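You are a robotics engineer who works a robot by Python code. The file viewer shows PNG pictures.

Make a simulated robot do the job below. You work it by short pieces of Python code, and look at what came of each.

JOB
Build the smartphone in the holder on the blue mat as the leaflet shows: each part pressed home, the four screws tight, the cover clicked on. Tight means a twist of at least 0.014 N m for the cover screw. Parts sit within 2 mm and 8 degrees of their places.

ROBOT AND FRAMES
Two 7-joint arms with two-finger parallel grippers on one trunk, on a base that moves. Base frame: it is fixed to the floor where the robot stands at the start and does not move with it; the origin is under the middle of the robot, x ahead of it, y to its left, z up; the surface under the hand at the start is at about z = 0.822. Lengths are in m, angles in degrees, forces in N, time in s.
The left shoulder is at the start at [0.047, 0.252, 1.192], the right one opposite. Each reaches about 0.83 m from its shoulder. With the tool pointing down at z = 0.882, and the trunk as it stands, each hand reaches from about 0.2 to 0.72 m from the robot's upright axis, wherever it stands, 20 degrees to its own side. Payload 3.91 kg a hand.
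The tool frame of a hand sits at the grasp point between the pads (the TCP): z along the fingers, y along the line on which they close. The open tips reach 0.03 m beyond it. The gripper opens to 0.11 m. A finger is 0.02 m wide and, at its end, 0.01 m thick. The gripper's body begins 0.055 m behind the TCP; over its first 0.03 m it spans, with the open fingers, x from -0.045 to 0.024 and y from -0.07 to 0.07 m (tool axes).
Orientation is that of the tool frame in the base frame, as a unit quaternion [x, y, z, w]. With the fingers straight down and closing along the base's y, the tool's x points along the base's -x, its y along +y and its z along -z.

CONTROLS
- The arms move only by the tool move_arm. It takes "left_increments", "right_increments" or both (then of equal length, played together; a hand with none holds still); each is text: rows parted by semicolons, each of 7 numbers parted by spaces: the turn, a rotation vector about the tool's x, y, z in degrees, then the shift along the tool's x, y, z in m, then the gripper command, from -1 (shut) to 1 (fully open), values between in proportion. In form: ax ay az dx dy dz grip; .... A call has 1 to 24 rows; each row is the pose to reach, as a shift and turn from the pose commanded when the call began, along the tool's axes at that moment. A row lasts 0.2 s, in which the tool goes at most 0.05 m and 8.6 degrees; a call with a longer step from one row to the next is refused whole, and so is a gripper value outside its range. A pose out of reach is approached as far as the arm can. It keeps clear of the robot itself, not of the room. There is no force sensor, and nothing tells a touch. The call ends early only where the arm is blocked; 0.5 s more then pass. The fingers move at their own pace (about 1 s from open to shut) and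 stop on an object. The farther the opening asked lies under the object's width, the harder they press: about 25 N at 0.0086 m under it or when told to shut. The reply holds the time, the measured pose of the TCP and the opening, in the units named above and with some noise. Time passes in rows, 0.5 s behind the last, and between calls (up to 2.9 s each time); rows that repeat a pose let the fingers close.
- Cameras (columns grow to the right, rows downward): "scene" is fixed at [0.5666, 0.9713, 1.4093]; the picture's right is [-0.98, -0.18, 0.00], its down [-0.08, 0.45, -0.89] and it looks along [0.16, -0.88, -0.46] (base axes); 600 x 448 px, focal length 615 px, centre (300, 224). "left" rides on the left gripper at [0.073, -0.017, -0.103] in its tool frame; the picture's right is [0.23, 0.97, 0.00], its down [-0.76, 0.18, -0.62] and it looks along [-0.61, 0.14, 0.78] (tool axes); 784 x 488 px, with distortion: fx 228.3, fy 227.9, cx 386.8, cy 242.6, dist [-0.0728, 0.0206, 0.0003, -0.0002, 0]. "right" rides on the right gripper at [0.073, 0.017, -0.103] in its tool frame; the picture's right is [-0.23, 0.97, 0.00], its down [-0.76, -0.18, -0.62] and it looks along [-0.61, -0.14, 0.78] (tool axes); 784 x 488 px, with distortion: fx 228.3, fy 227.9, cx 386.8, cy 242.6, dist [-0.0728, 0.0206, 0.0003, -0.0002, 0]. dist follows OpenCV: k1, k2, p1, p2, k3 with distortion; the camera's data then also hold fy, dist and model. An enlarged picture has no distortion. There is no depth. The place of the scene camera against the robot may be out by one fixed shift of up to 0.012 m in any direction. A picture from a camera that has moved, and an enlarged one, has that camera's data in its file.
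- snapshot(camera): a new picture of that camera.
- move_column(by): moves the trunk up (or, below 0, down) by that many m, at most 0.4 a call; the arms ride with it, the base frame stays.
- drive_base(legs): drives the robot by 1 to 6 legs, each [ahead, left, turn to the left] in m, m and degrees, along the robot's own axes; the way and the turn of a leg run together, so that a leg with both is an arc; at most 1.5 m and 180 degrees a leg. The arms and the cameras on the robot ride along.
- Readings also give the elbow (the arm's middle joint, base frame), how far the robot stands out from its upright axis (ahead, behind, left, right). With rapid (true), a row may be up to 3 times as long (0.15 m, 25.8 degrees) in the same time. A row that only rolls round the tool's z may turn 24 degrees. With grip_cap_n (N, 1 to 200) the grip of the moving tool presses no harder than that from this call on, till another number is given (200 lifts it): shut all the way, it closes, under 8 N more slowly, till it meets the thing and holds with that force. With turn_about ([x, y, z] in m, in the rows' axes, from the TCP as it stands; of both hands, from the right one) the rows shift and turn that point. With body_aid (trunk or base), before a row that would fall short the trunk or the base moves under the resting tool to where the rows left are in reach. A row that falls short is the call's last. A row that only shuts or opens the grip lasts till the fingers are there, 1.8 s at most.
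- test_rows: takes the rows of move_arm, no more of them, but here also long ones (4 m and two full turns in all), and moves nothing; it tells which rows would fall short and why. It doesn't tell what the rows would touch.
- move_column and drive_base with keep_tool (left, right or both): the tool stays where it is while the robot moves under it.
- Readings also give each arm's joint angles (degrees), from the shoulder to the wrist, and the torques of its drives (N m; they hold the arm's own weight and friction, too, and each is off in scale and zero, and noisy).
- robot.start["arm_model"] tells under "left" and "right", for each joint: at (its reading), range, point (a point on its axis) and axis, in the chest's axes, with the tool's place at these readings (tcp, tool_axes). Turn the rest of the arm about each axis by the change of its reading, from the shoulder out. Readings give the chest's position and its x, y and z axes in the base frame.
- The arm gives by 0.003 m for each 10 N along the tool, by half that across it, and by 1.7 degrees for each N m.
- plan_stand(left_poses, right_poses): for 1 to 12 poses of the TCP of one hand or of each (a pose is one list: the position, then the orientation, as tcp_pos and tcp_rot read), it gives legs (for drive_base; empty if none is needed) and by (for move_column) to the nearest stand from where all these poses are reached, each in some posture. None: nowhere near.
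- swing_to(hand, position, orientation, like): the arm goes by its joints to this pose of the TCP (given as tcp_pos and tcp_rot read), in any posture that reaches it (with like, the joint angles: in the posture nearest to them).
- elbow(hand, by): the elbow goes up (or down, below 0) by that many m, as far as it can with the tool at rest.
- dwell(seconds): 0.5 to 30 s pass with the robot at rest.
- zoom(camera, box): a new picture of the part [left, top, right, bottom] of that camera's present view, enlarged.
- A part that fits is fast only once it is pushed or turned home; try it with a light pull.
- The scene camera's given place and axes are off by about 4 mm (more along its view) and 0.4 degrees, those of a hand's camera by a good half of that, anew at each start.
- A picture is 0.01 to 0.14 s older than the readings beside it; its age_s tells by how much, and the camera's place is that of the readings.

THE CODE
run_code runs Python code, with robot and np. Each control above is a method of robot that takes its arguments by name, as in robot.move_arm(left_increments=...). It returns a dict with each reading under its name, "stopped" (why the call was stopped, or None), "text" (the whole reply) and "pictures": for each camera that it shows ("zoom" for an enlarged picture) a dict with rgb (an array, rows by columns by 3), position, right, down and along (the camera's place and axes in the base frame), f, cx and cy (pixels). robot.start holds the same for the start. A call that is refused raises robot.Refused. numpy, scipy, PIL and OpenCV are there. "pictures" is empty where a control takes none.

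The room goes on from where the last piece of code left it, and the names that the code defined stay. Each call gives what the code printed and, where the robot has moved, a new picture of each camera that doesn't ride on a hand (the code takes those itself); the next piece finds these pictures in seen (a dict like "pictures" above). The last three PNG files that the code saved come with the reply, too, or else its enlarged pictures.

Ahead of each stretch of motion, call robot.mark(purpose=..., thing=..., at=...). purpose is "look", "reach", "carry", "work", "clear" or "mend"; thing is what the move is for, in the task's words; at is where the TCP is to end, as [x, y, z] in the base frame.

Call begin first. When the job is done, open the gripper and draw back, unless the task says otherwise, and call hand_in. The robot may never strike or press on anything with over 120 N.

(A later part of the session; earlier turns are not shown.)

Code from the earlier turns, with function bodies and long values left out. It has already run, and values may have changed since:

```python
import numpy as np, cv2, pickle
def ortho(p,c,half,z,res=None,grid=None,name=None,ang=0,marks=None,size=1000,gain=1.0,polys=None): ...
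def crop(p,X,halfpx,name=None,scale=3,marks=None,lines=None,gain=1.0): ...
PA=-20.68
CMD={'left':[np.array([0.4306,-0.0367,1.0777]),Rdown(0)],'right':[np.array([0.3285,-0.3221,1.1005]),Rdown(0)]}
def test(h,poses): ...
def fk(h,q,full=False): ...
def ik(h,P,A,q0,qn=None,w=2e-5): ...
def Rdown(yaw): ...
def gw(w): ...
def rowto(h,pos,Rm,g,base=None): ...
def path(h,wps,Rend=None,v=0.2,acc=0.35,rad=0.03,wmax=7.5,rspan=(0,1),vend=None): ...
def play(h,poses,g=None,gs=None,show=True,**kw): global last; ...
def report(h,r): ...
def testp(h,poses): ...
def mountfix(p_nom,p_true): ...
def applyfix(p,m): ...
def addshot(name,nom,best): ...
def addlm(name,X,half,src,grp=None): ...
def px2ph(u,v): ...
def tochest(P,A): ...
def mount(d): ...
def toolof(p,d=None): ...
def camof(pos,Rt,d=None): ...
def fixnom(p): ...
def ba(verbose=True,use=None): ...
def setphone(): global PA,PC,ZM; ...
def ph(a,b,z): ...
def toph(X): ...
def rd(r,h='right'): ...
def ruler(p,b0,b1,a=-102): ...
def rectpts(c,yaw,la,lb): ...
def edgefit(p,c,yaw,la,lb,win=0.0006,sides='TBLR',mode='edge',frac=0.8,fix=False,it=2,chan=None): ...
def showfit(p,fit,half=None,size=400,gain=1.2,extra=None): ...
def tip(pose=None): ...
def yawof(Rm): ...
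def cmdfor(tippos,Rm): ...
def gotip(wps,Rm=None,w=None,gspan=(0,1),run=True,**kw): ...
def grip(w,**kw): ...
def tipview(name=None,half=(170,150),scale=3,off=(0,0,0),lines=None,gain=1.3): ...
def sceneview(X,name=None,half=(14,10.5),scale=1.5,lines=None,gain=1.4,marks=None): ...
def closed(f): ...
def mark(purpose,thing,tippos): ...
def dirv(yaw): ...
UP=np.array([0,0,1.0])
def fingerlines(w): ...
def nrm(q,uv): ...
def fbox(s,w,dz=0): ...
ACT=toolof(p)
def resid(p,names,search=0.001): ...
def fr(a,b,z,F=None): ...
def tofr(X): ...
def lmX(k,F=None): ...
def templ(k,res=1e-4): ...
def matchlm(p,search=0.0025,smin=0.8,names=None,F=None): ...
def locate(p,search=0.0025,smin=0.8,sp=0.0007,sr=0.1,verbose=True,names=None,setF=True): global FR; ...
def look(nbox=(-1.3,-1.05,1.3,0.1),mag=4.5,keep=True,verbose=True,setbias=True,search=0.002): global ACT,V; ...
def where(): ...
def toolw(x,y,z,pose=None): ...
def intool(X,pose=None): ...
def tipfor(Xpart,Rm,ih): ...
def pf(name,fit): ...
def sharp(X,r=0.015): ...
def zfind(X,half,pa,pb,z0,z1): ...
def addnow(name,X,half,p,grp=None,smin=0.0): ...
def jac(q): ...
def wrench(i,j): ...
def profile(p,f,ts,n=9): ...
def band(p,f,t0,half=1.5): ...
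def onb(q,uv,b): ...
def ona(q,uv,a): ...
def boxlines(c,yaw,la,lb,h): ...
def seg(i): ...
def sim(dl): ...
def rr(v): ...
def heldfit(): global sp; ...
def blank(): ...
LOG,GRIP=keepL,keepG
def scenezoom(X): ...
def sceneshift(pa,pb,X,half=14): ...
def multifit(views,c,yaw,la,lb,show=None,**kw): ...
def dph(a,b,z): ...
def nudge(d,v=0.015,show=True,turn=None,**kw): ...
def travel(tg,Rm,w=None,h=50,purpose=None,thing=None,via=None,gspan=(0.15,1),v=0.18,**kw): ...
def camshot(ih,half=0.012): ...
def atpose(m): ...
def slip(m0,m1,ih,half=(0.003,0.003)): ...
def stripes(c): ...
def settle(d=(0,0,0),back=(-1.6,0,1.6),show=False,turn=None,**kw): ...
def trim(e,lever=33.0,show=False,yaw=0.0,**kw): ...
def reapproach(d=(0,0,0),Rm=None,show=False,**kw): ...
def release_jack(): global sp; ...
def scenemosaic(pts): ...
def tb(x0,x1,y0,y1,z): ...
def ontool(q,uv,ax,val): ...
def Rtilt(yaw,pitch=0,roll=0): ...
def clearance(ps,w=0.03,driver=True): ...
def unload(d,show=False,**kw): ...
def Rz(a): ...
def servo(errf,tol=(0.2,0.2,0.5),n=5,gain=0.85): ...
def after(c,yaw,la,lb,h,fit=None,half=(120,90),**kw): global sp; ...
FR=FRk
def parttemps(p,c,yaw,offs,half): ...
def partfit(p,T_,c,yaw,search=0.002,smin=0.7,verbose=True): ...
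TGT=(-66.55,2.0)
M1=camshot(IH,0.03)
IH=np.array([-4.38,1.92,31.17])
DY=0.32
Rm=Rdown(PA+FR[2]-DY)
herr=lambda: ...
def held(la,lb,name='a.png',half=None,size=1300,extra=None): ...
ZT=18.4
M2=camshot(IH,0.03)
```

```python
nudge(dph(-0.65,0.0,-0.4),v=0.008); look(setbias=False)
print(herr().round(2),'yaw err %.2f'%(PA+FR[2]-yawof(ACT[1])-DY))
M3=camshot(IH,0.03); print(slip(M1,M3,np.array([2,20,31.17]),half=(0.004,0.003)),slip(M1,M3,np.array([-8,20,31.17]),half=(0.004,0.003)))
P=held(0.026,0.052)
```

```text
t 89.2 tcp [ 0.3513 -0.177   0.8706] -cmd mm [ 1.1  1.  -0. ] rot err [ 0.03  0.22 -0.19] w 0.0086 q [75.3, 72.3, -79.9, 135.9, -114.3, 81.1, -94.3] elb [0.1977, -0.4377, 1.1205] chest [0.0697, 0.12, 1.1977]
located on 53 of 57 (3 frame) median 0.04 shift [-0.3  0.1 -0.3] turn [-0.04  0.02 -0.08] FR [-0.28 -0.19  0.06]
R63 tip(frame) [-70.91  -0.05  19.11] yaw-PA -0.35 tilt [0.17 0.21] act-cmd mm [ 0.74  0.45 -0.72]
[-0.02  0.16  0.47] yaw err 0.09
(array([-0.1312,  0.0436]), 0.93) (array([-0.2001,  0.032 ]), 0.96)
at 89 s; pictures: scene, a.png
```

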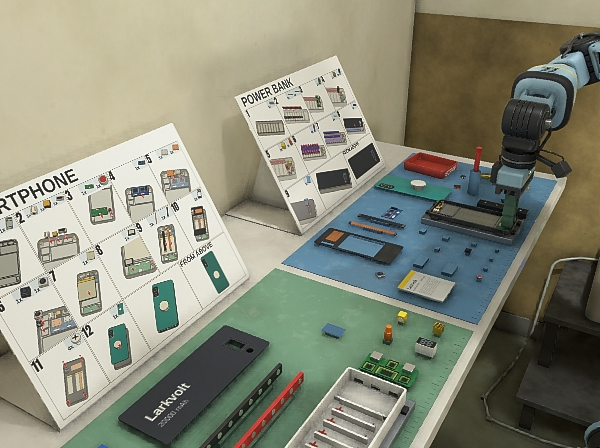

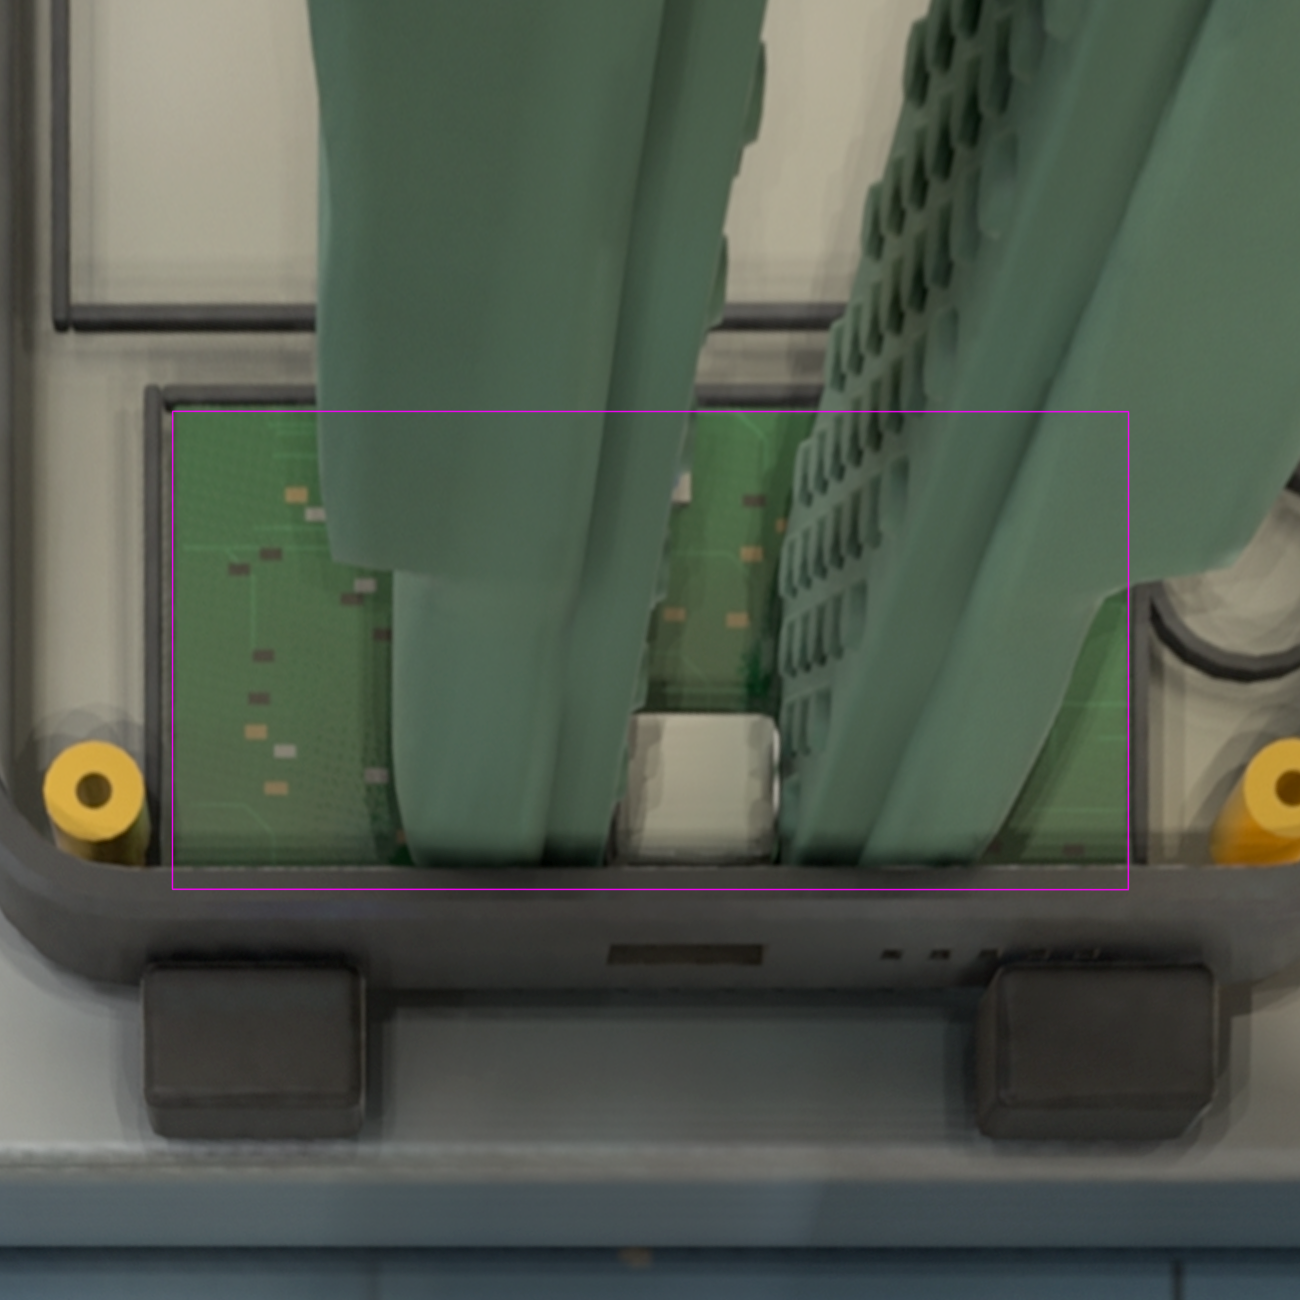

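```python
mark('work','green sub-board',tip())
i0=len(LOG)-1
nudge(dph(0,0,-6.5),v=0.012,grip_cap_n=15); look(setbias=False)
print(wrench(i0,len(LOG)-1))
M4=camshot(IH,0.03); print(slip(M1,M4,np.array([2,20,31.17]),half=(0.004,0.003)),slip(M1,M4,np.array([-8,20,31.17]),half=(0.004,0.003)))
P=held(0.026,0.052,size=900)
nudge(dph(-0.2,0,8.2),v=0.015,grip_cap_n=4); look(setbias=False)
print(wrench(i0,len(LOG)-1))
M5=camshot(IH,0.03); print(slip(M4,M5,np.array([2,20,31.17]),half=(0.004,0.003)),slip(M4,M5,np.array([-8,20,31.17]),half=(0.004,0.003)))
P=held(0.026,0.052,'b.png',size=900)
```

```text
t 90.2 tcp [ 0.3513 -0.1768  0.8693] -cmd mm [1.1 1.2 5.2] rot err [-0.09  0.24 -0.19] w 0.0082 q [75.2, 72.0, -79.9, 135.6, -114.4, 81.3, -94.4] elb [0.1988, -0.4369, 1.1202] chest [0.0694, 0.121, 1.1981]
located on 51 of 56 (3 frame) median 0.04 shift [ 0.3 -0.1  0.1] turn [ 0.06  0.01 -0.02] FR [-0.41 -0.18 -0.11]
R64 tip(frame) [-70.92   0.42  18.82] yaw-PA -0.32 tilt [0.09 0.24] act-cmd mm [0.87 1.17 5.49]
[  1.8488   1.7378 -17.2893]
(array([-0.1322,  0.0066]), 0.91) (array([-0.1796, -0.0238]), 0.95)
t 91.5 tcp [ 0.3504 -0.1773  0.8712] -cmd mm [ 0.3  0.7 -1.1] rot err [ 0.03  0.22 -0.19] w 0.0082 q [75.3, 72.2, -79.6, 136.0, -114.2, 81.4, -94.2] elb [0.1963, -0.4397, 1.1204] chest [0.0691, 0.1207, 1.1972]
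located on 52 of 57 (3 frame) median 0.05 shift [-0.3  0.5 -0.7] turn [ 0.13  0.01 -0.02] FR [-0.35 -0.06 -0.1 ]
R65 tip(frame) [-70.98   0.37  20.4 ] yaw-PA -0.33 tilt [0.16 0.21] act-cmd mm [ 1.07  1.14 -1.13]
[-1.6533 -2.1881  3.2779]
(array([-0.0067,  0.0021]), 0.91) (array([ 0.0028, -0.0106]), 0.99)
at 92 s; pictures: scene, a.png, b.png
```

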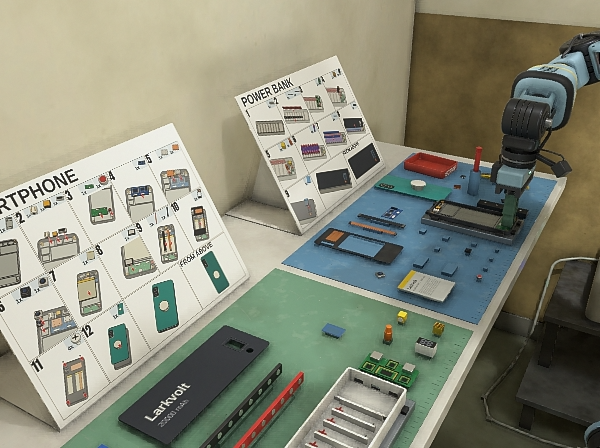

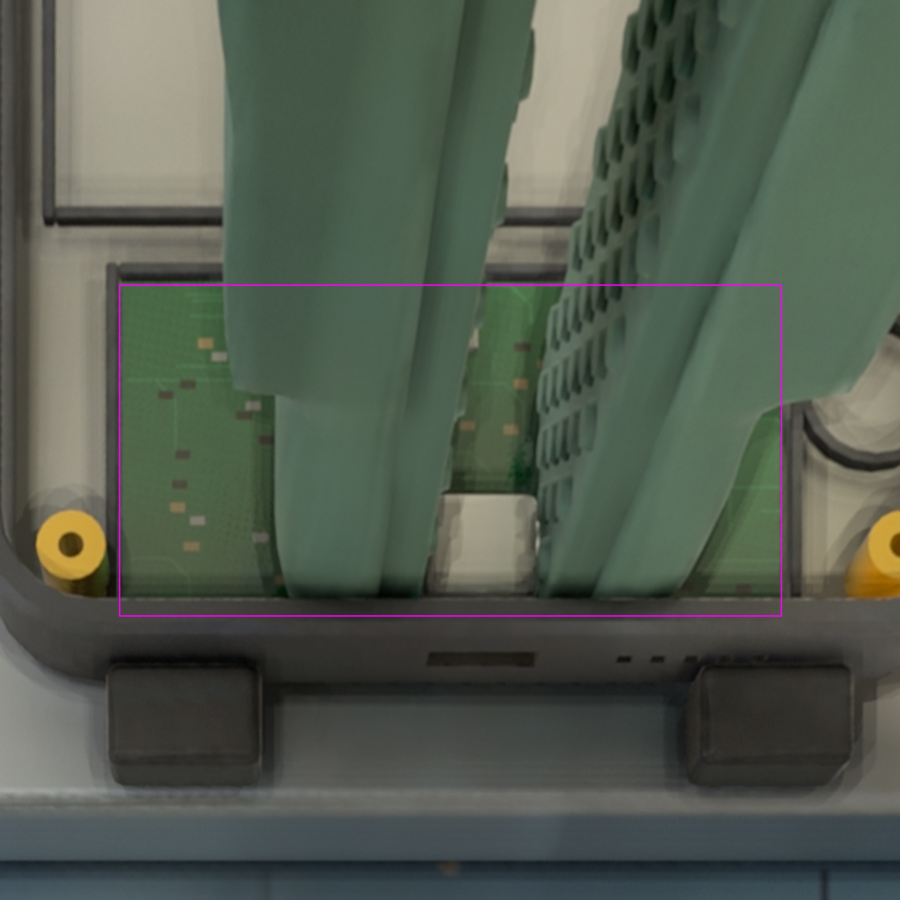

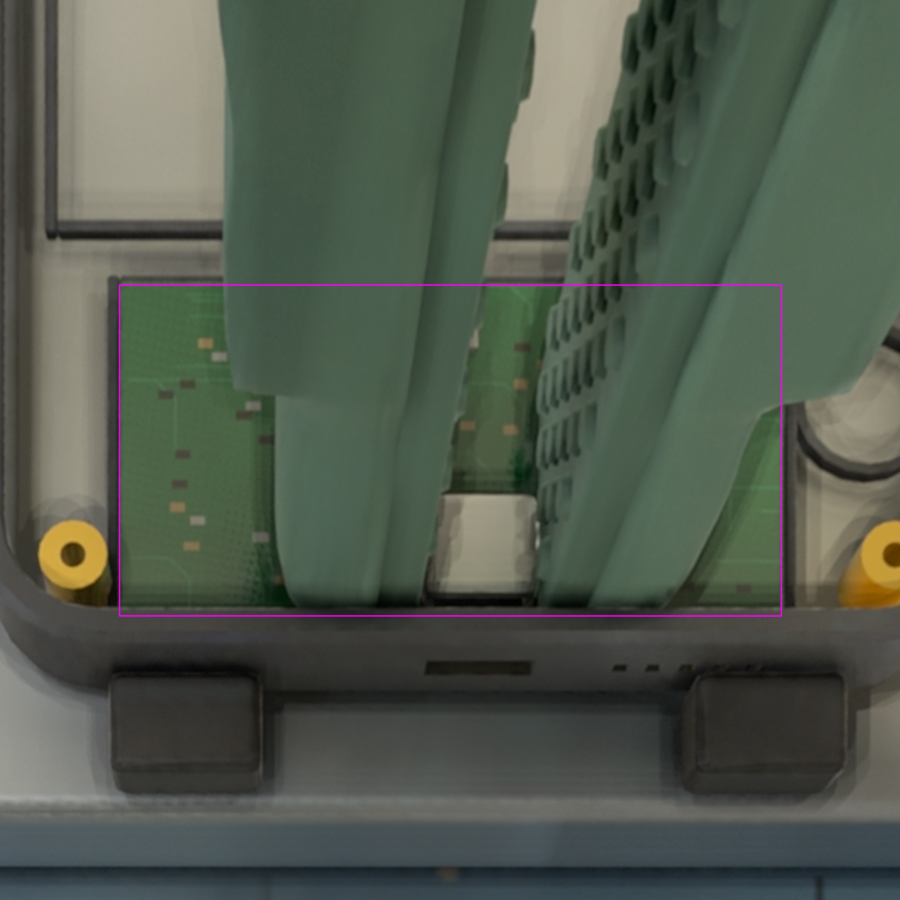

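```python
mark('mend','green sub-board',tipfor(fr(*TGT,18.4),ACT[1],IH))
IH=np.array([-4.38,2.0,30.85]); DY=0.36
p0,R0c=CMD['right']
Rn=Rz(FR[2]+PA-DY-yawof(ACT[1]))@R0c
pe=p0+dph(-0.25,-0.3,0.6)
ps=path('right',[p0+dph(0.3,0,8.5)],v=0.04,acc=0.12)
ps2=[(p0+dph(0.3,0,8.5)+(pe-p0-dph(0.3,0,8.5))*u,Rn) for u in (0.15,0.5,0.8,0.95,1)]
play('right',ps+ps2,grip_cap_n=8); look()
ZT=20.3
print(herr().round(2),'yaw err %.2f'%(PA+FR[2]-yawof(ACT[1])-DY))
P=held(0.026,0.052,size=1000)
```

```text
t 93.2 tcp [ 0.3492 -0.1769  0.8721] -cmd mm [-0.5  1.3 -0.8] rot err [ 0.03  0.22 -0.06] w 0.0082 q [75.3, 72.3, -79.3, 136.2, -113.9, 81.6, -94.2] elb [0.1999, -0.4394, 1.1193] chest [0.0691, 0.1207, 1.1972]
located on 56 of 59 (3 frame) median 0.04 shift [ 0.6 -1.1 -0.2] turn [-0.04 -0.12 -0.01] FR [-0.35 -0.04 -0.09]
R66 tip(frame) [-71.55  -0.13  22.02] yaw-PA -0.34 tilt [0.16 0.26] act-cmd mm [ 0.73  1.06 -0.12]
[ 0.62  0.15 -0.84] yaw err -0.10
at 93 s; pictures: scene, a.png
```

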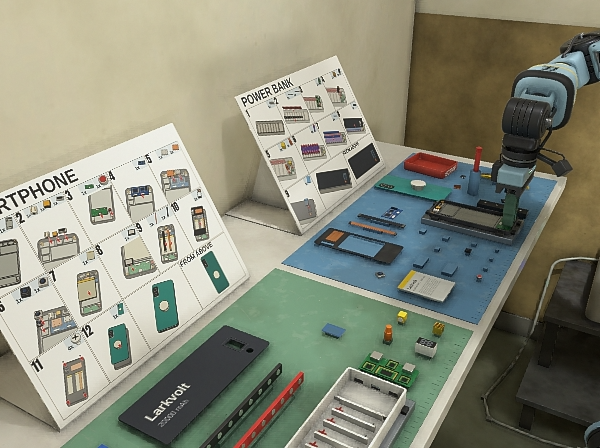

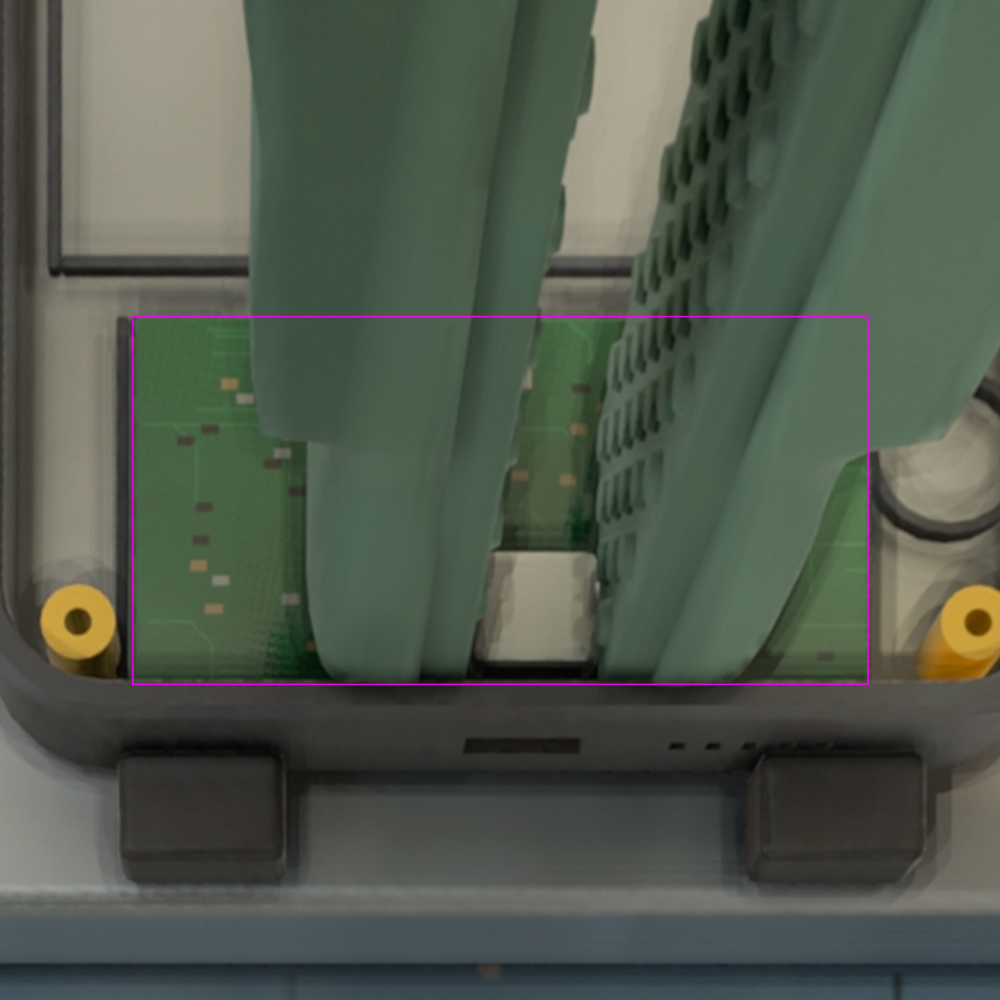

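```python
nudge(dph(0.45,0.15,-2.7),v=0.008); look(setbias=False); ZT=18.4
print(herr().round(2),'yaw err %.2f'%(PA+FR[2]-yawof(ACT[1])-DY))
M6=camshot(IH,0.035); print(slip(M5,M6,np.array([2,20,31.17]),half=(0.004,0.003)),slip(M5,M6,np.array([-8,20,31.17]),half=(0.004,0.003)))
P=held(0.026,0.052,size=1000)
```

```text
t 93.9 tcp [ 0.35   -0.1774  0.8701] -cmd mm [-0.2  0.8 -0.1] rot err [ 0.    0.1  -0.06] w 0.0082 q [75.0, 72.2, -79.4, 136.0, -114.3, 81.4, -94.3] elb [0.2017, -0.4393, 1.1201] chest [0.0689, 0.1208, 1.1973]
located on 53 of 60 (3 frame) median 0.04 shift [ 0.3  0.6 -0.4] turn [ 0.    0.07 -0.01] FR [-0.37 -0.16 -0.13]
R67 tip(frame) [-71.43  -0.01  20.26] yaw-PA -0.35 tilt [0.15 0.17] act-cmd mm [0.32 1.11 0.83]
[ 0.49  0.02 -0.99] yaw err -0.15
(array([-0.0142, -0.0361]), 0.93) (array([ 0.0179, -0.0227]), 0.99)
at 94 s; pictures: scene, a.png
```

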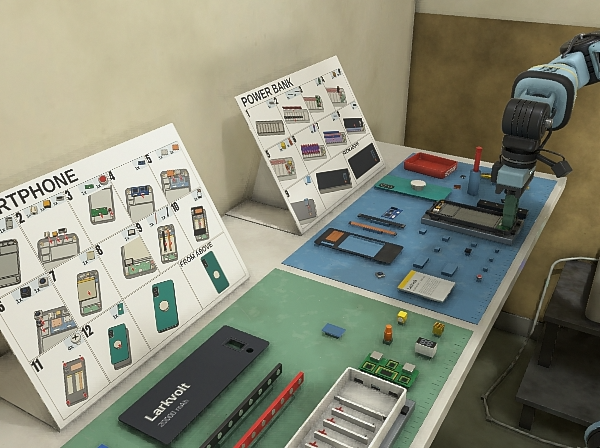

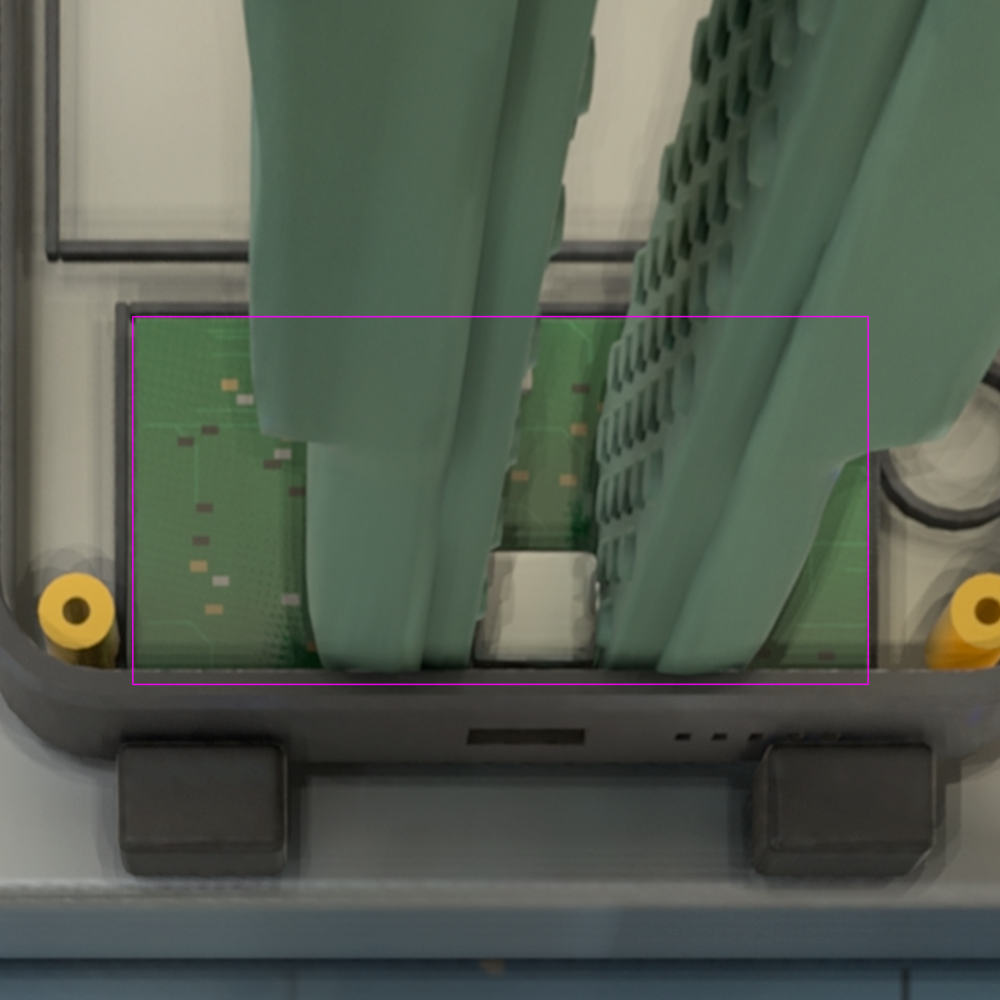

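```python
nudge(dph(0.6,0.0,-0.6),v=0.008); look(setbias=False); ZT=18.4
print(herr().round(2),'yaw err %.2f'%(PA+FR[2]-yawof(ACT[1])-DY))
M7=camshot(IH,0.035); print(slip(M5,M7,np.array([2,20,31.17]),half=(0.004,0.003)),slip(M5,M7,np.array([-8,20,31.17]),half=(0.004,0.003)))
P=held(0.026,0.052,size=1000)
```

```text
t 94.8 tcp [ 0.3524 -0.1777  0.8702] -cmd mm [1.6 0.7 0.6] rot err [0.14 0.19 0.05] w 0.0082 q [74.9, 72.3, -79.4, 135.8, -114.4, 80.9, -94.6] elb [0.1991, -0.4368, 1.1196] chest [0.0691, 0.1208, 1.1972]
located on 51 of 56 (3 frame) median 0.03 shift [-0.3  0.3 -0. ] turn [ 0.06  0.06 -0.1 ] FR [-0.17 -0.15 -0.19]
R68 tip(frame) [-70.43   0.09  19.  ] yaw-PA -0.32 tilt [0.33 0.09] act-cmd mm [0.9  0.97 0.17]
[-0.5  -0.09  0.26] yaw err -0.23
(array([ 0.0115, -0.0465]), 0.94) (array([ 0.0244, -0.0252]), 0.98)
at 95 s; pictures: scene, a.png
```

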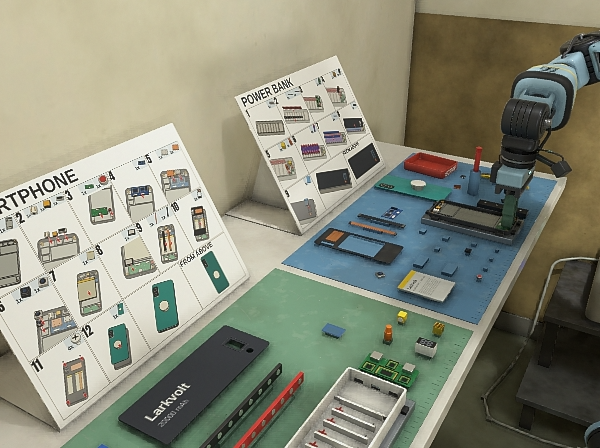

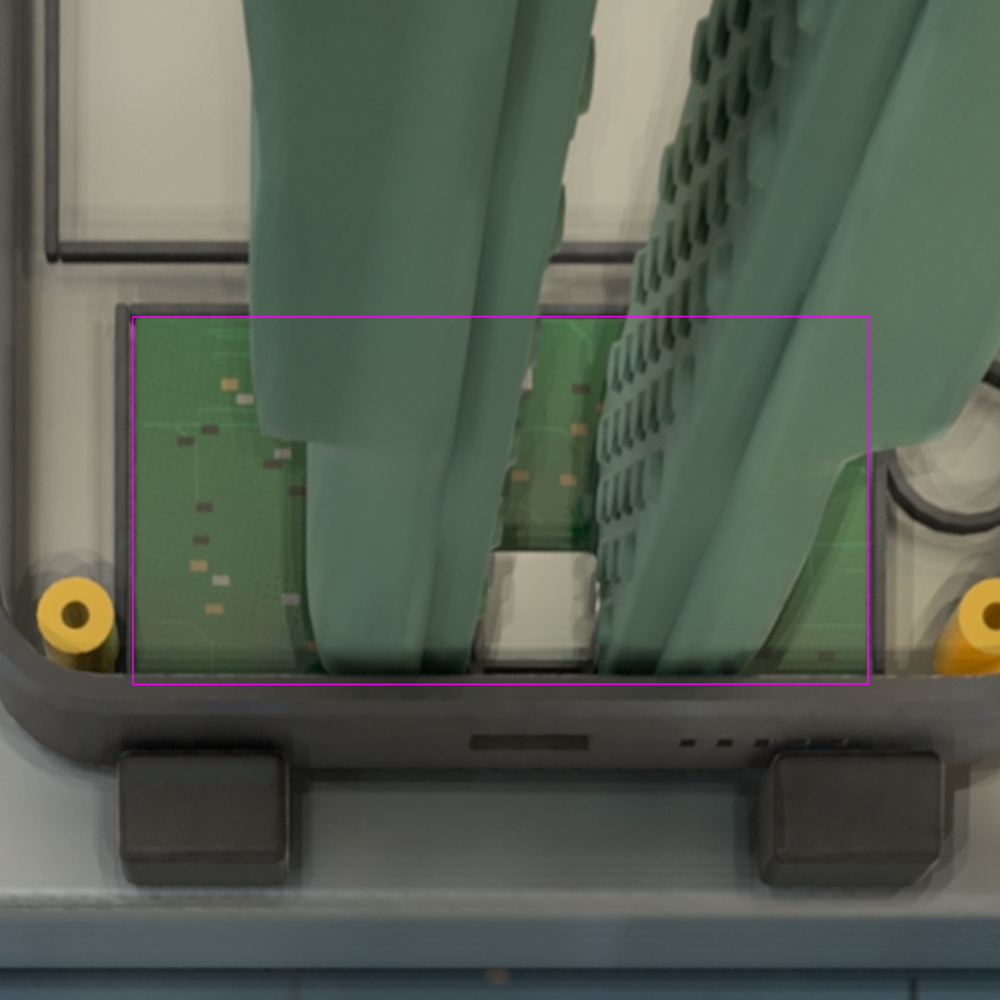

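```python
mark('work','green sub-board',tip())
i0=len(LOG)-1
RIBP=[np.array([-17.5,27.5,30.3]),np.array([-22.0,31.5,30.3]),np.array([5.0,31.6,26.6]),np.array([5.0,-31.6,26.6])]
def rel(Ma,Mb):
    print('  board',slip(Ma,Mb,np.array([-8,20,30.85]),half=(0.004,0.003))[0].round(2),'frame',[ (slip(Ma,Mb,x,half=(0.003,0.003))[0].round(2).tolist()) for x in RIBP])
nudge(dph(-0.15,0,-11),v=0.015,grip_cap_n=25); look(setbias=False); print(wrench(i0,len(LOG)-1))
MP=camshot(IH,0.042); rel(M7,MP)
nudge(dph(0,0,10.2),v=0.02,grip_cap_n=4); look(setbias=False); print(wrench(i0,len(LOG)-1))
MQ=camshot(IH,0.042); rel(MP,MQ)
nudge(dph(0,0,1.3),v=0.004); look(setbias=False); print(wrench(i0,len(LOG)-1))
MR=camshot(IH,0.042); rel(MQ,MR)
blank()
```

```text
t 96.1 tcp [ 0.3524 -0.1776  0.8699] -cmd mm [ 1.8  0.7 11.3] rot err [0.12 0.08 0.05] w 0.0082 q [74.7, 72.2, -79.3, 135.5, -114.5, 80.8, -94.8] elb [0.1991, -0.4368, 1.1196] chest [0.0689, 0.1214, 1.1987]
located on 50 of 54 (3 frame) median 0.05 shift [-0.4  0.2  0. ] turn [ 0.09  0.01 -0.09] FR [-0.18 -0.09 -0.22]
R69 tip(frame) [-70.33   0.1   18.68] yaw-PA -0.28 tilt [ 0.33 -0.04] act-cmd mm [ 1.09  0.98 10.84]
[  4.402    2.8715 -30.4993]
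  board [ 0.05 -0.02] frame [[-0.05, -0.02], [-0.08, -0.03], [-0.09, -0.01], [2.0, -2.0]]
t 97.4 tcp [ 0.352  -0.1776  0.8703] -cmd mm [1.4 0.7 1.5] rot err [ 0.19 -0.16 -0.06] w 0.0082 q [74.6, 72.4, -79.2, 136.0, -114.7, 80.9, -94.4] elb [0.1954, -0.4402, 1.1199] chest [0.0703, 0.1206, 1.1985]
located on 50 of 54 (3 frame) median 0.04 shift [-0.2 -0.2  0.1] turn [ 0.03  0.08 -0.1 ] FR [-0.05 -0.08 -0.24]
R70 tip(frame) [-70.79  -0.08  19.11] yaw-PA -0.32 tilt [ 0.36 -0.14] act-cmd mm [0.68 0.94 1.08]
[-1.835   1.2549 -0.2266]
  board [-0.02 -0.01] frame [[-0.08, 0.15], [-0.09, 0.16], [-0.2, 0.16], [-0.28, 0.27]]
t 97.8 tcp [ 0.3511 -0.1764  0.8693] -cmd mm [ 0.5  1.9 -0.8] rot err [ 0.1  -0.03  0.05] w 0.0082 q [74.6, 72.4, -79.2, 136.1, -114.7, 81.0, -94.4] elb [0.1954, -0.4402, 1.1199] chest [0.0704, 0.1206, 1.1986]
located on 51 of 56 (3 frame) median 0.03 shift [-0.3 -0.1  0. ] turn [ 0.02  0.05 -0.08] FR [-0.3  -0.24 -0.2 ]
R71 tip(frame) [-70.92  -0.1   19.15] yaw-PA -0.29 tilt [ 0.29 -0.07] act-cmd mm [ 0.29  0.91 -0.19]
[0.5749 1.898  3.6481]
  board [-0.    0.01] frame [[-0.09, 0.01], [-0.15, 0.01], [-0.13, 0.01], [-0.06, 0.04]]
at 98 s; pictures: scene, none.png
```

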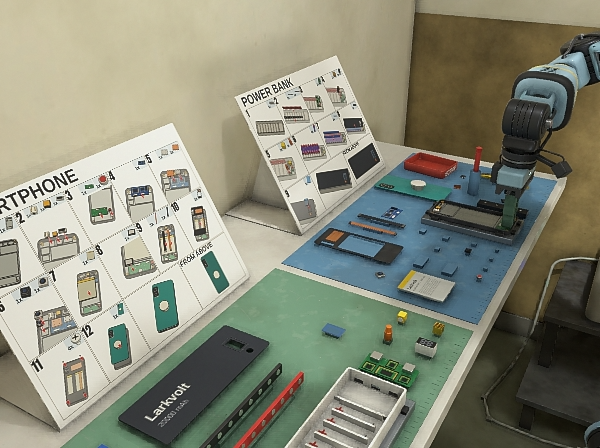

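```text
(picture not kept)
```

```python
nudge(dph(0.15,0,1.1),v=0.004); look(setbias=False); print(wrench(i0,len(LOG)-1))
MS=camshot(IH,0.042); rel(MR,MS)
blank()
```

```text
t 98.7 tcp [ 0.3506 -0.1777  0.8715] -cmd mm [-0.2  0.7  0.3] rot err [ 0.08 -0.14  0.05] w 0.0082 q [74.7, 72.5, -79.1, 136.3, -114.6, 81.1, -94.4] elb [0.1944, -0.44, 1.1216] chest [0.0704, 0.1205, 1.1986]
located on 51 of 57 (3 frame) median 0.03 shift [ 0.3 -0.8 -0.5] turn [ 0.04  0.03 -0.02] FR [-0.34 -0.23 -0.12]
R72 tip(frame) [-71.23  -0.16  20.45] yaw-PA -0.27 tilt [ 0.32 -0.14] act-cmd mm [-0.28  0.93  0.01]
[-2.1771 -0.2448  3.7591]
  board [ 0.01 -0.01] frame [[0.58, -0.06], [0.66, -0.15], [0.39, -0.14], [0.35, 0.5]]
at 99 s; pictures: scene, none.png
```

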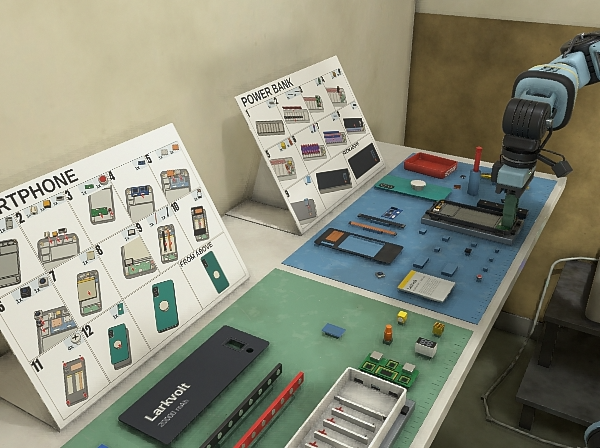

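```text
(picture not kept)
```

```python
nudge(dph(0.3,0.05,-2.2),v=0.008); look(setbias=False)
print(herr().round(2))
if herr()[2]>-0.15:
    nudge(dph(0,0,-4),v=0.015,grip_cap_n=12); look(setbias=False)
    mark('clear','green sub-board',tip()+UP*0.02)
    p,Rc=CMD['right']
    play('right',[(p+UP*0.0025,Rc),(p+UP*0.0045,Rc),(p+UP*0.0048,Rc)],gs=[gw(0.014)]*3)
    look()
P=sharp(fr(*TGT,18.4),0.036)
ortho(P,fr(*TGT,18.4),0.036,ZM+0.0184,size=1000,ang=PA,polys=[rectpts(fr(*TGT,18.4),PA+FR[2],0.026,0.052)],name='a.png',gain=1.25)
X=ph(-75,205,10.4); Pm=sharp(X,0.014); crop(Pm,X,(90,70),'b.png',scale=5,marks=[X],gain=1.2);
```

```text
t 99.3 tcp [ 0.3514 -0.1788  0.8711] -cmd mm [ 0.3 -0.4  2.1] rot err [-0.04 -0.12  0.05] w 0.0082 q [74.6, 72.5, -79.1, 136.0, -114.6, 81.1, -94.5] elb [0.1944, -0.44, 1.1216] chest [0.07, 0.1207, 1.1987]
located on 53 of 56 (3 frame) median 0.04 shift [ 0.3 -0.3 -0.5] turn [-0.01  0.01  0.02] FR [-0.31 -0.32 -0.16]
R73 tip(frame) [-70.47  -0.49  20.  ] yaw-PA -0.32 tilt [ 0.21 -0.12] act-cmd mm [0.04 0.42 1.77]
[-0.46  0.49 -0.76]
at 99 s; pictures: scene, a.png, b.png
```

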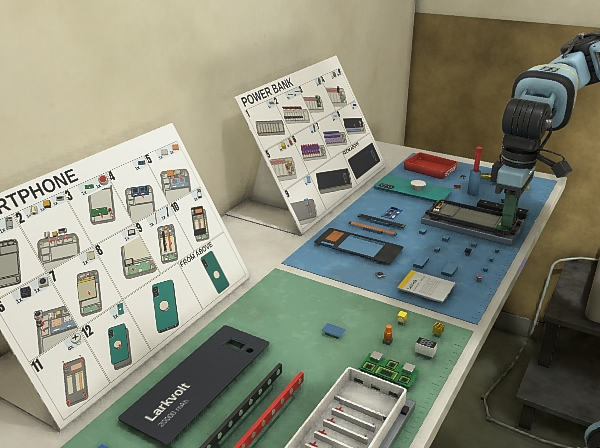

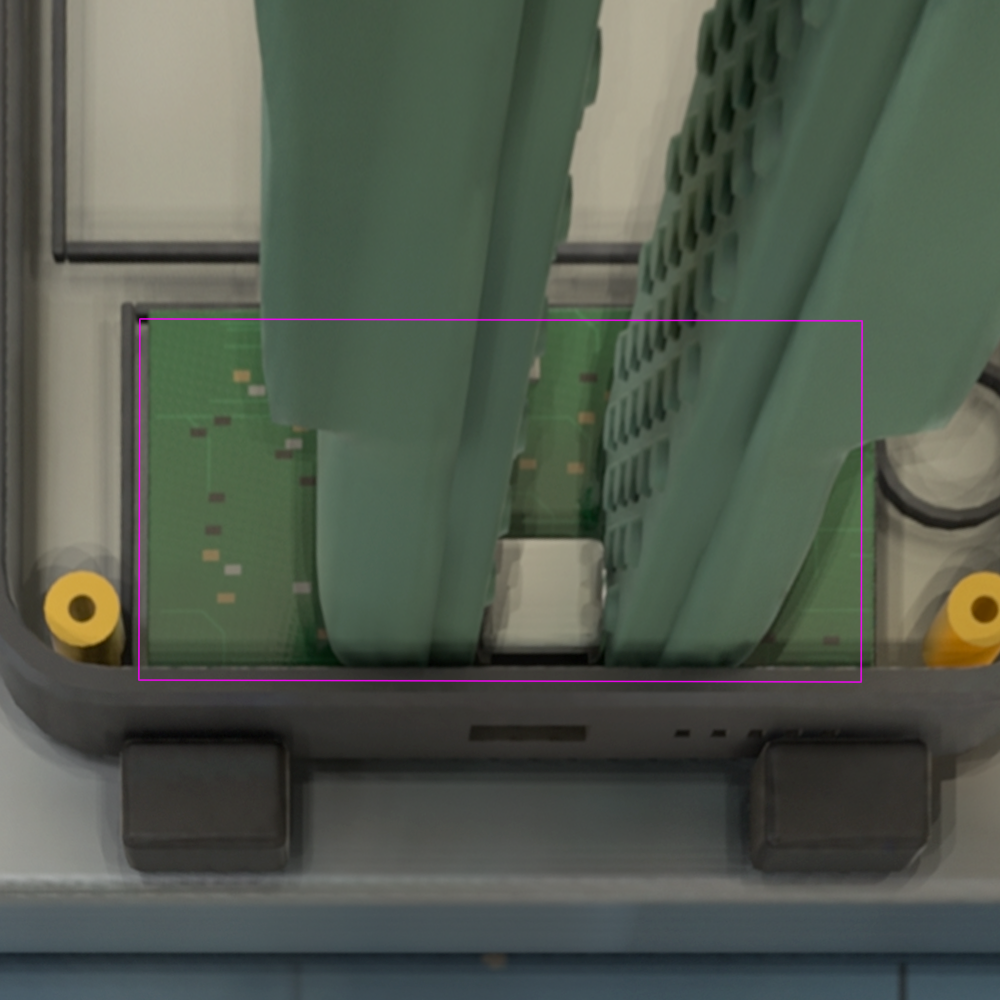

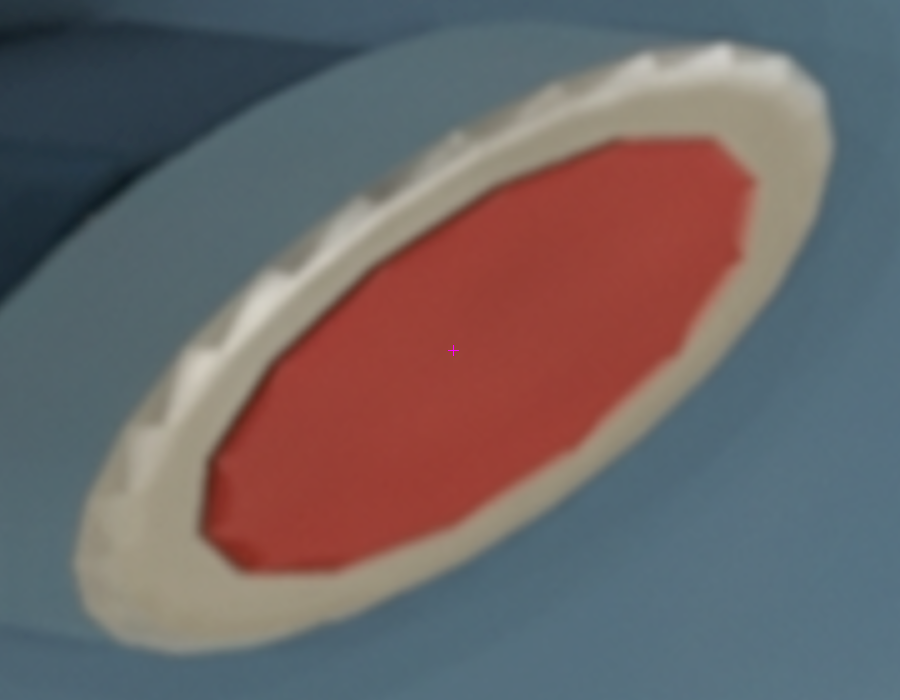

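```python
nudge(dph(-0.4,0.5,-0.3),v=0.008); look(setbias=False)
print(herr().round(2))
if herr()[2]>-0.1:
    nudge(dph(0,0,-3),v=0.015,grip_cap_n=12); look(setbias=False)
    mark('clear','green sub-board',tip()+UP*0.02)
    p,Rc=CMD['right']
    play('right',[(p+UP*0.002,Rc),(p+UP*0.004,Rc),(p+UP*0.0045,Rc)],gs=[gw(0.014)]*3)
    look()
P=sharp(fr(*TGT,18.4),0.036)
ortho(P,fr(*TGT,18.4),0.036,ZM+0.0184,size=1000,ang=PA,polys=[rectpts(fr(*TGT,18.4),PA+FR[2],0.026,0.052)],name='a.png',gain=1.25);
```

```text
t 99.8 tcp [ 0.3514 -0.1786  0.8708] -cmd mm [ 0.5 -0.8  2.1] rot err [-0.15 -0.1   0.05] w 0.0082 q [74.6, 72.3, -79.1, 136.0, -114.7, 81.3, -94.4] elb [0.1962, -0.4396, 1.1192] chest [0.0699, 0.1207, 1.1987]
located on 53 of 57 (3 frame) median 0.03 shift [-0.5 -0.7 -0.2] turn [ 0.15 -0.08 -0.02] FR [-0.31 -0.34 -0.17]
R74 tip(frame) [-70.45  -0.45  19.67] yaw-PA -0.32 tilt [ 0.08 -0.11] act-cmd mm [ 0.28 -0.09  1.73]
[-0.48  0.45 -0.43]
at 100 s; pictures: scene, a.png
```

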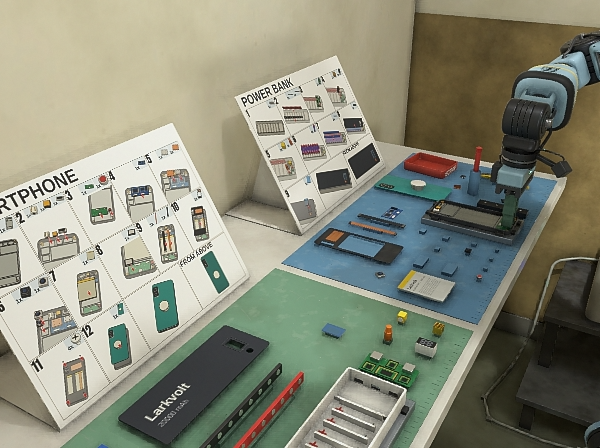

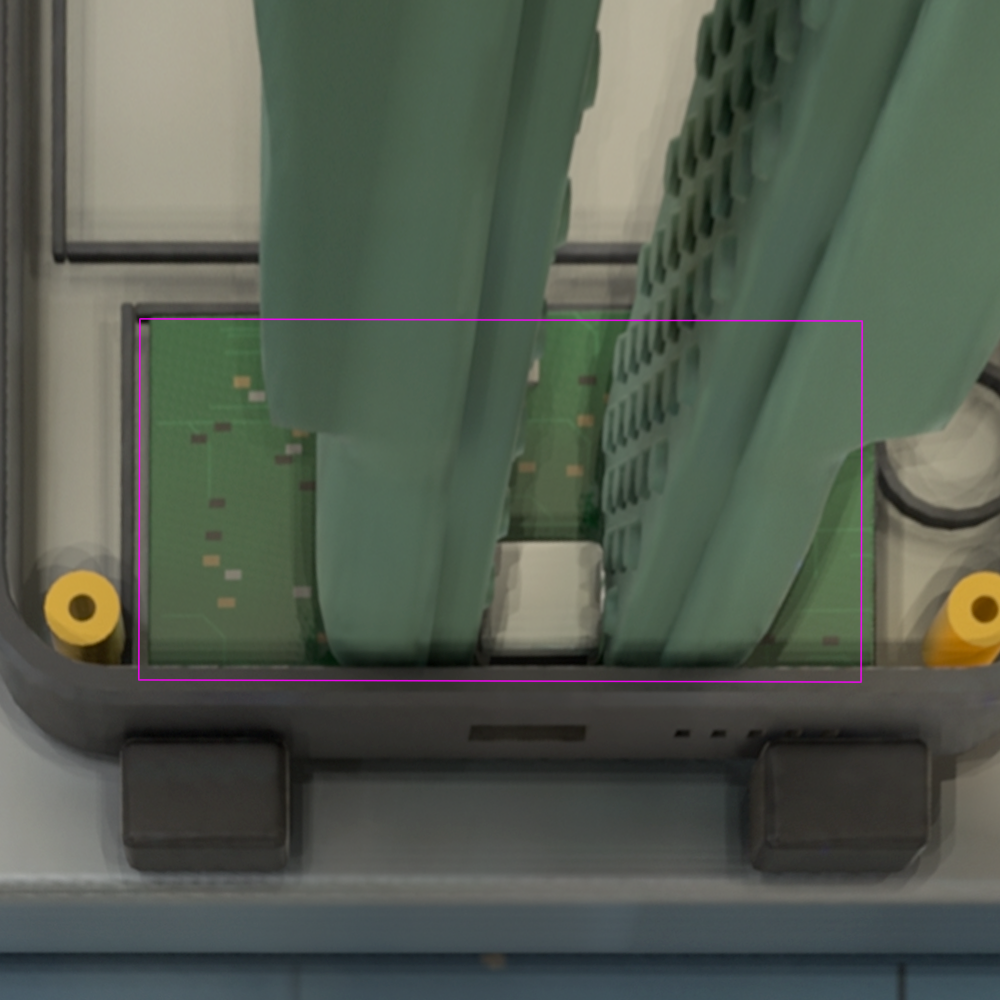

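```python
nudge(dph(-0.1,0.7,0.8),v=0.008); look(setbias=False)
print(herr().round(2))
P=sharp(fr(*TGT,18.4),0.036)
ortho(P,fr(*TGT,18.4),0.036,ZM+0.0184,size=1000,ang=PA,polys=[rectpts(fr(*TGT,18.4),PA+FR[2],0.026,0.052)],name='a.png',gain=1.25);
```

```text
t 100.4 tcp [ 0.3514 -0.1783  0.8709] -cmd mm [ 0.4 -1.1  1.4] rot err [-0.13  0.01  0.05] w 0.0082 q [74.6, 72.3, -79.1, 136.0, -114.7, 81.4, -94.3] elb [0.1962, -0.4396, 1.1192] chest [0.0702, 0.1205, 1.1986]
located on 52 of 57 (3 frame) median 0.04 shift [-0.4 -0.6 -0.3] turn [ 0.09 -0.1  -0.03] FR [-0.3  -0.3  -0.19]
R75 tip(frame) [-70.53  -0.28  19.72] yaw-PA -0.32 tilt [ 0.06 -0.08] act-cmd mm [ 0.16 -0.54  0.99]
[-0.4   0.29 -0.48]
at 100 s; pictures: scene, a.png
```

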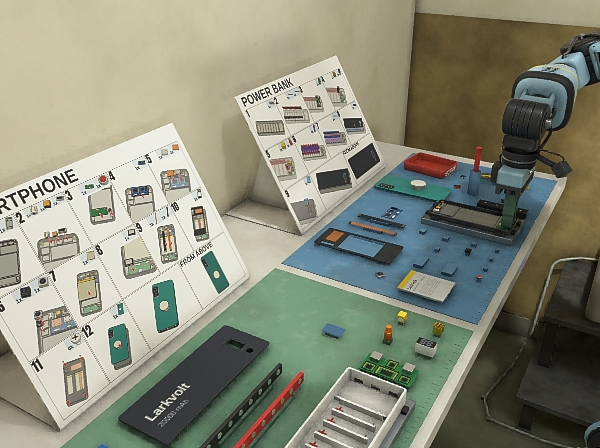

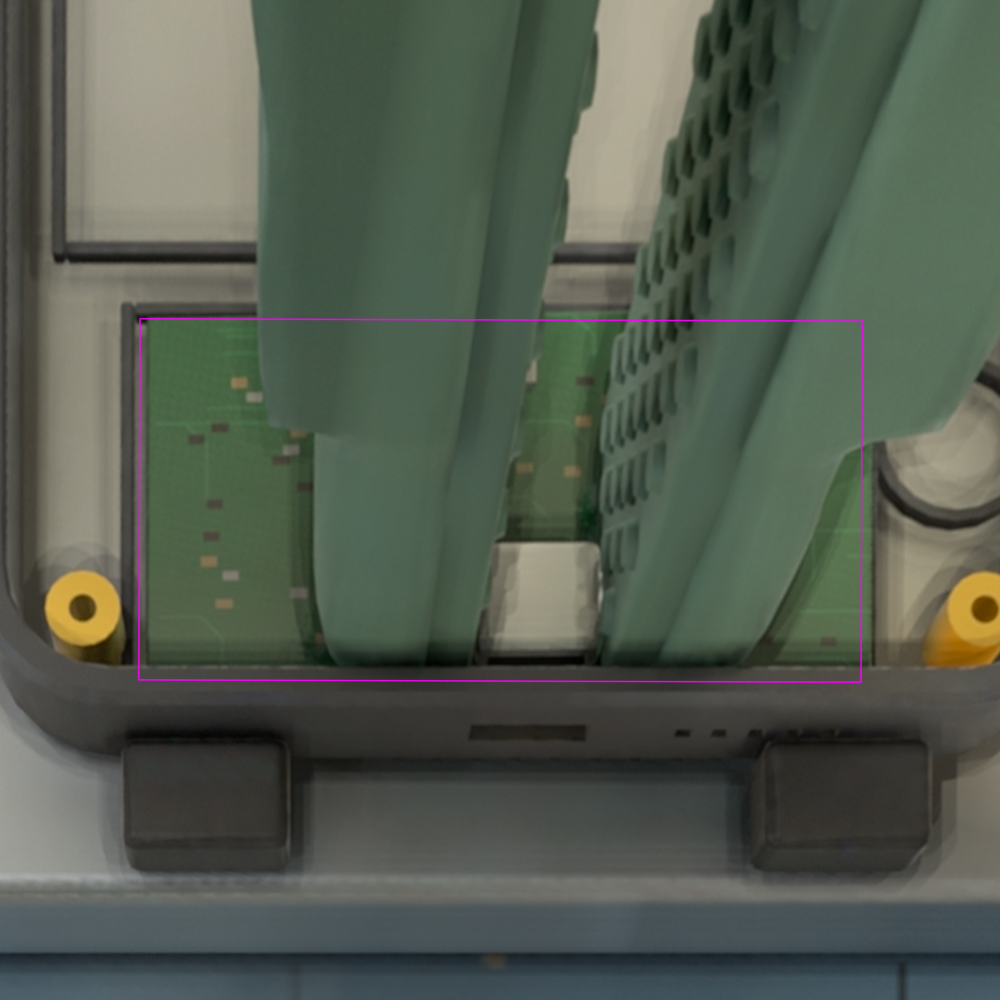

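```python
nudge(dph(-0.2,0.7,0.3),v=0.008); look(setbias=False)
print(herr().round(2))
P=sharp(fr(*TGT,18.4),0.036)
ortho(P,fr(*TGT,18.4),0.036,ZM+0.0184,size=1000,ang=PA,polys=[rectpts(fr(*TGT,18.4),PA+FR[2],0.026,0.052)],name='a.png',gain=1.25);
```

```text
t 100.9 tcp [ 0.3503 -0.1762  0.8706] -cmd mm [-0.8  0.2  0.8] rot err [ 0.08 -0.14  0.05] w 0.0082 q [74.5, 72.2, -79.1, 136.1, -114.8, 81.2, -94.2] elb [0.1983, -0.4388, 1.1187] chest [0.0703, 0.1204, 1.1986]
located on 50 of 54 (3 frame) median 0.04 shift [ 0.1 -0.2 -0.4] turn [ 0.05  0.01 -0.03] FR [-0.34 -0.16 -0.22]
R76 tip(frame) [-70.89   0.53  19.09] yaw-PA -0.31 tilt [ 0.24 -0.16] act-cmd mm [ 0.04 -0.3   0.06]
[-0.05 -0.53  0.14]
at 101 s; pictures: scene, a.png
```

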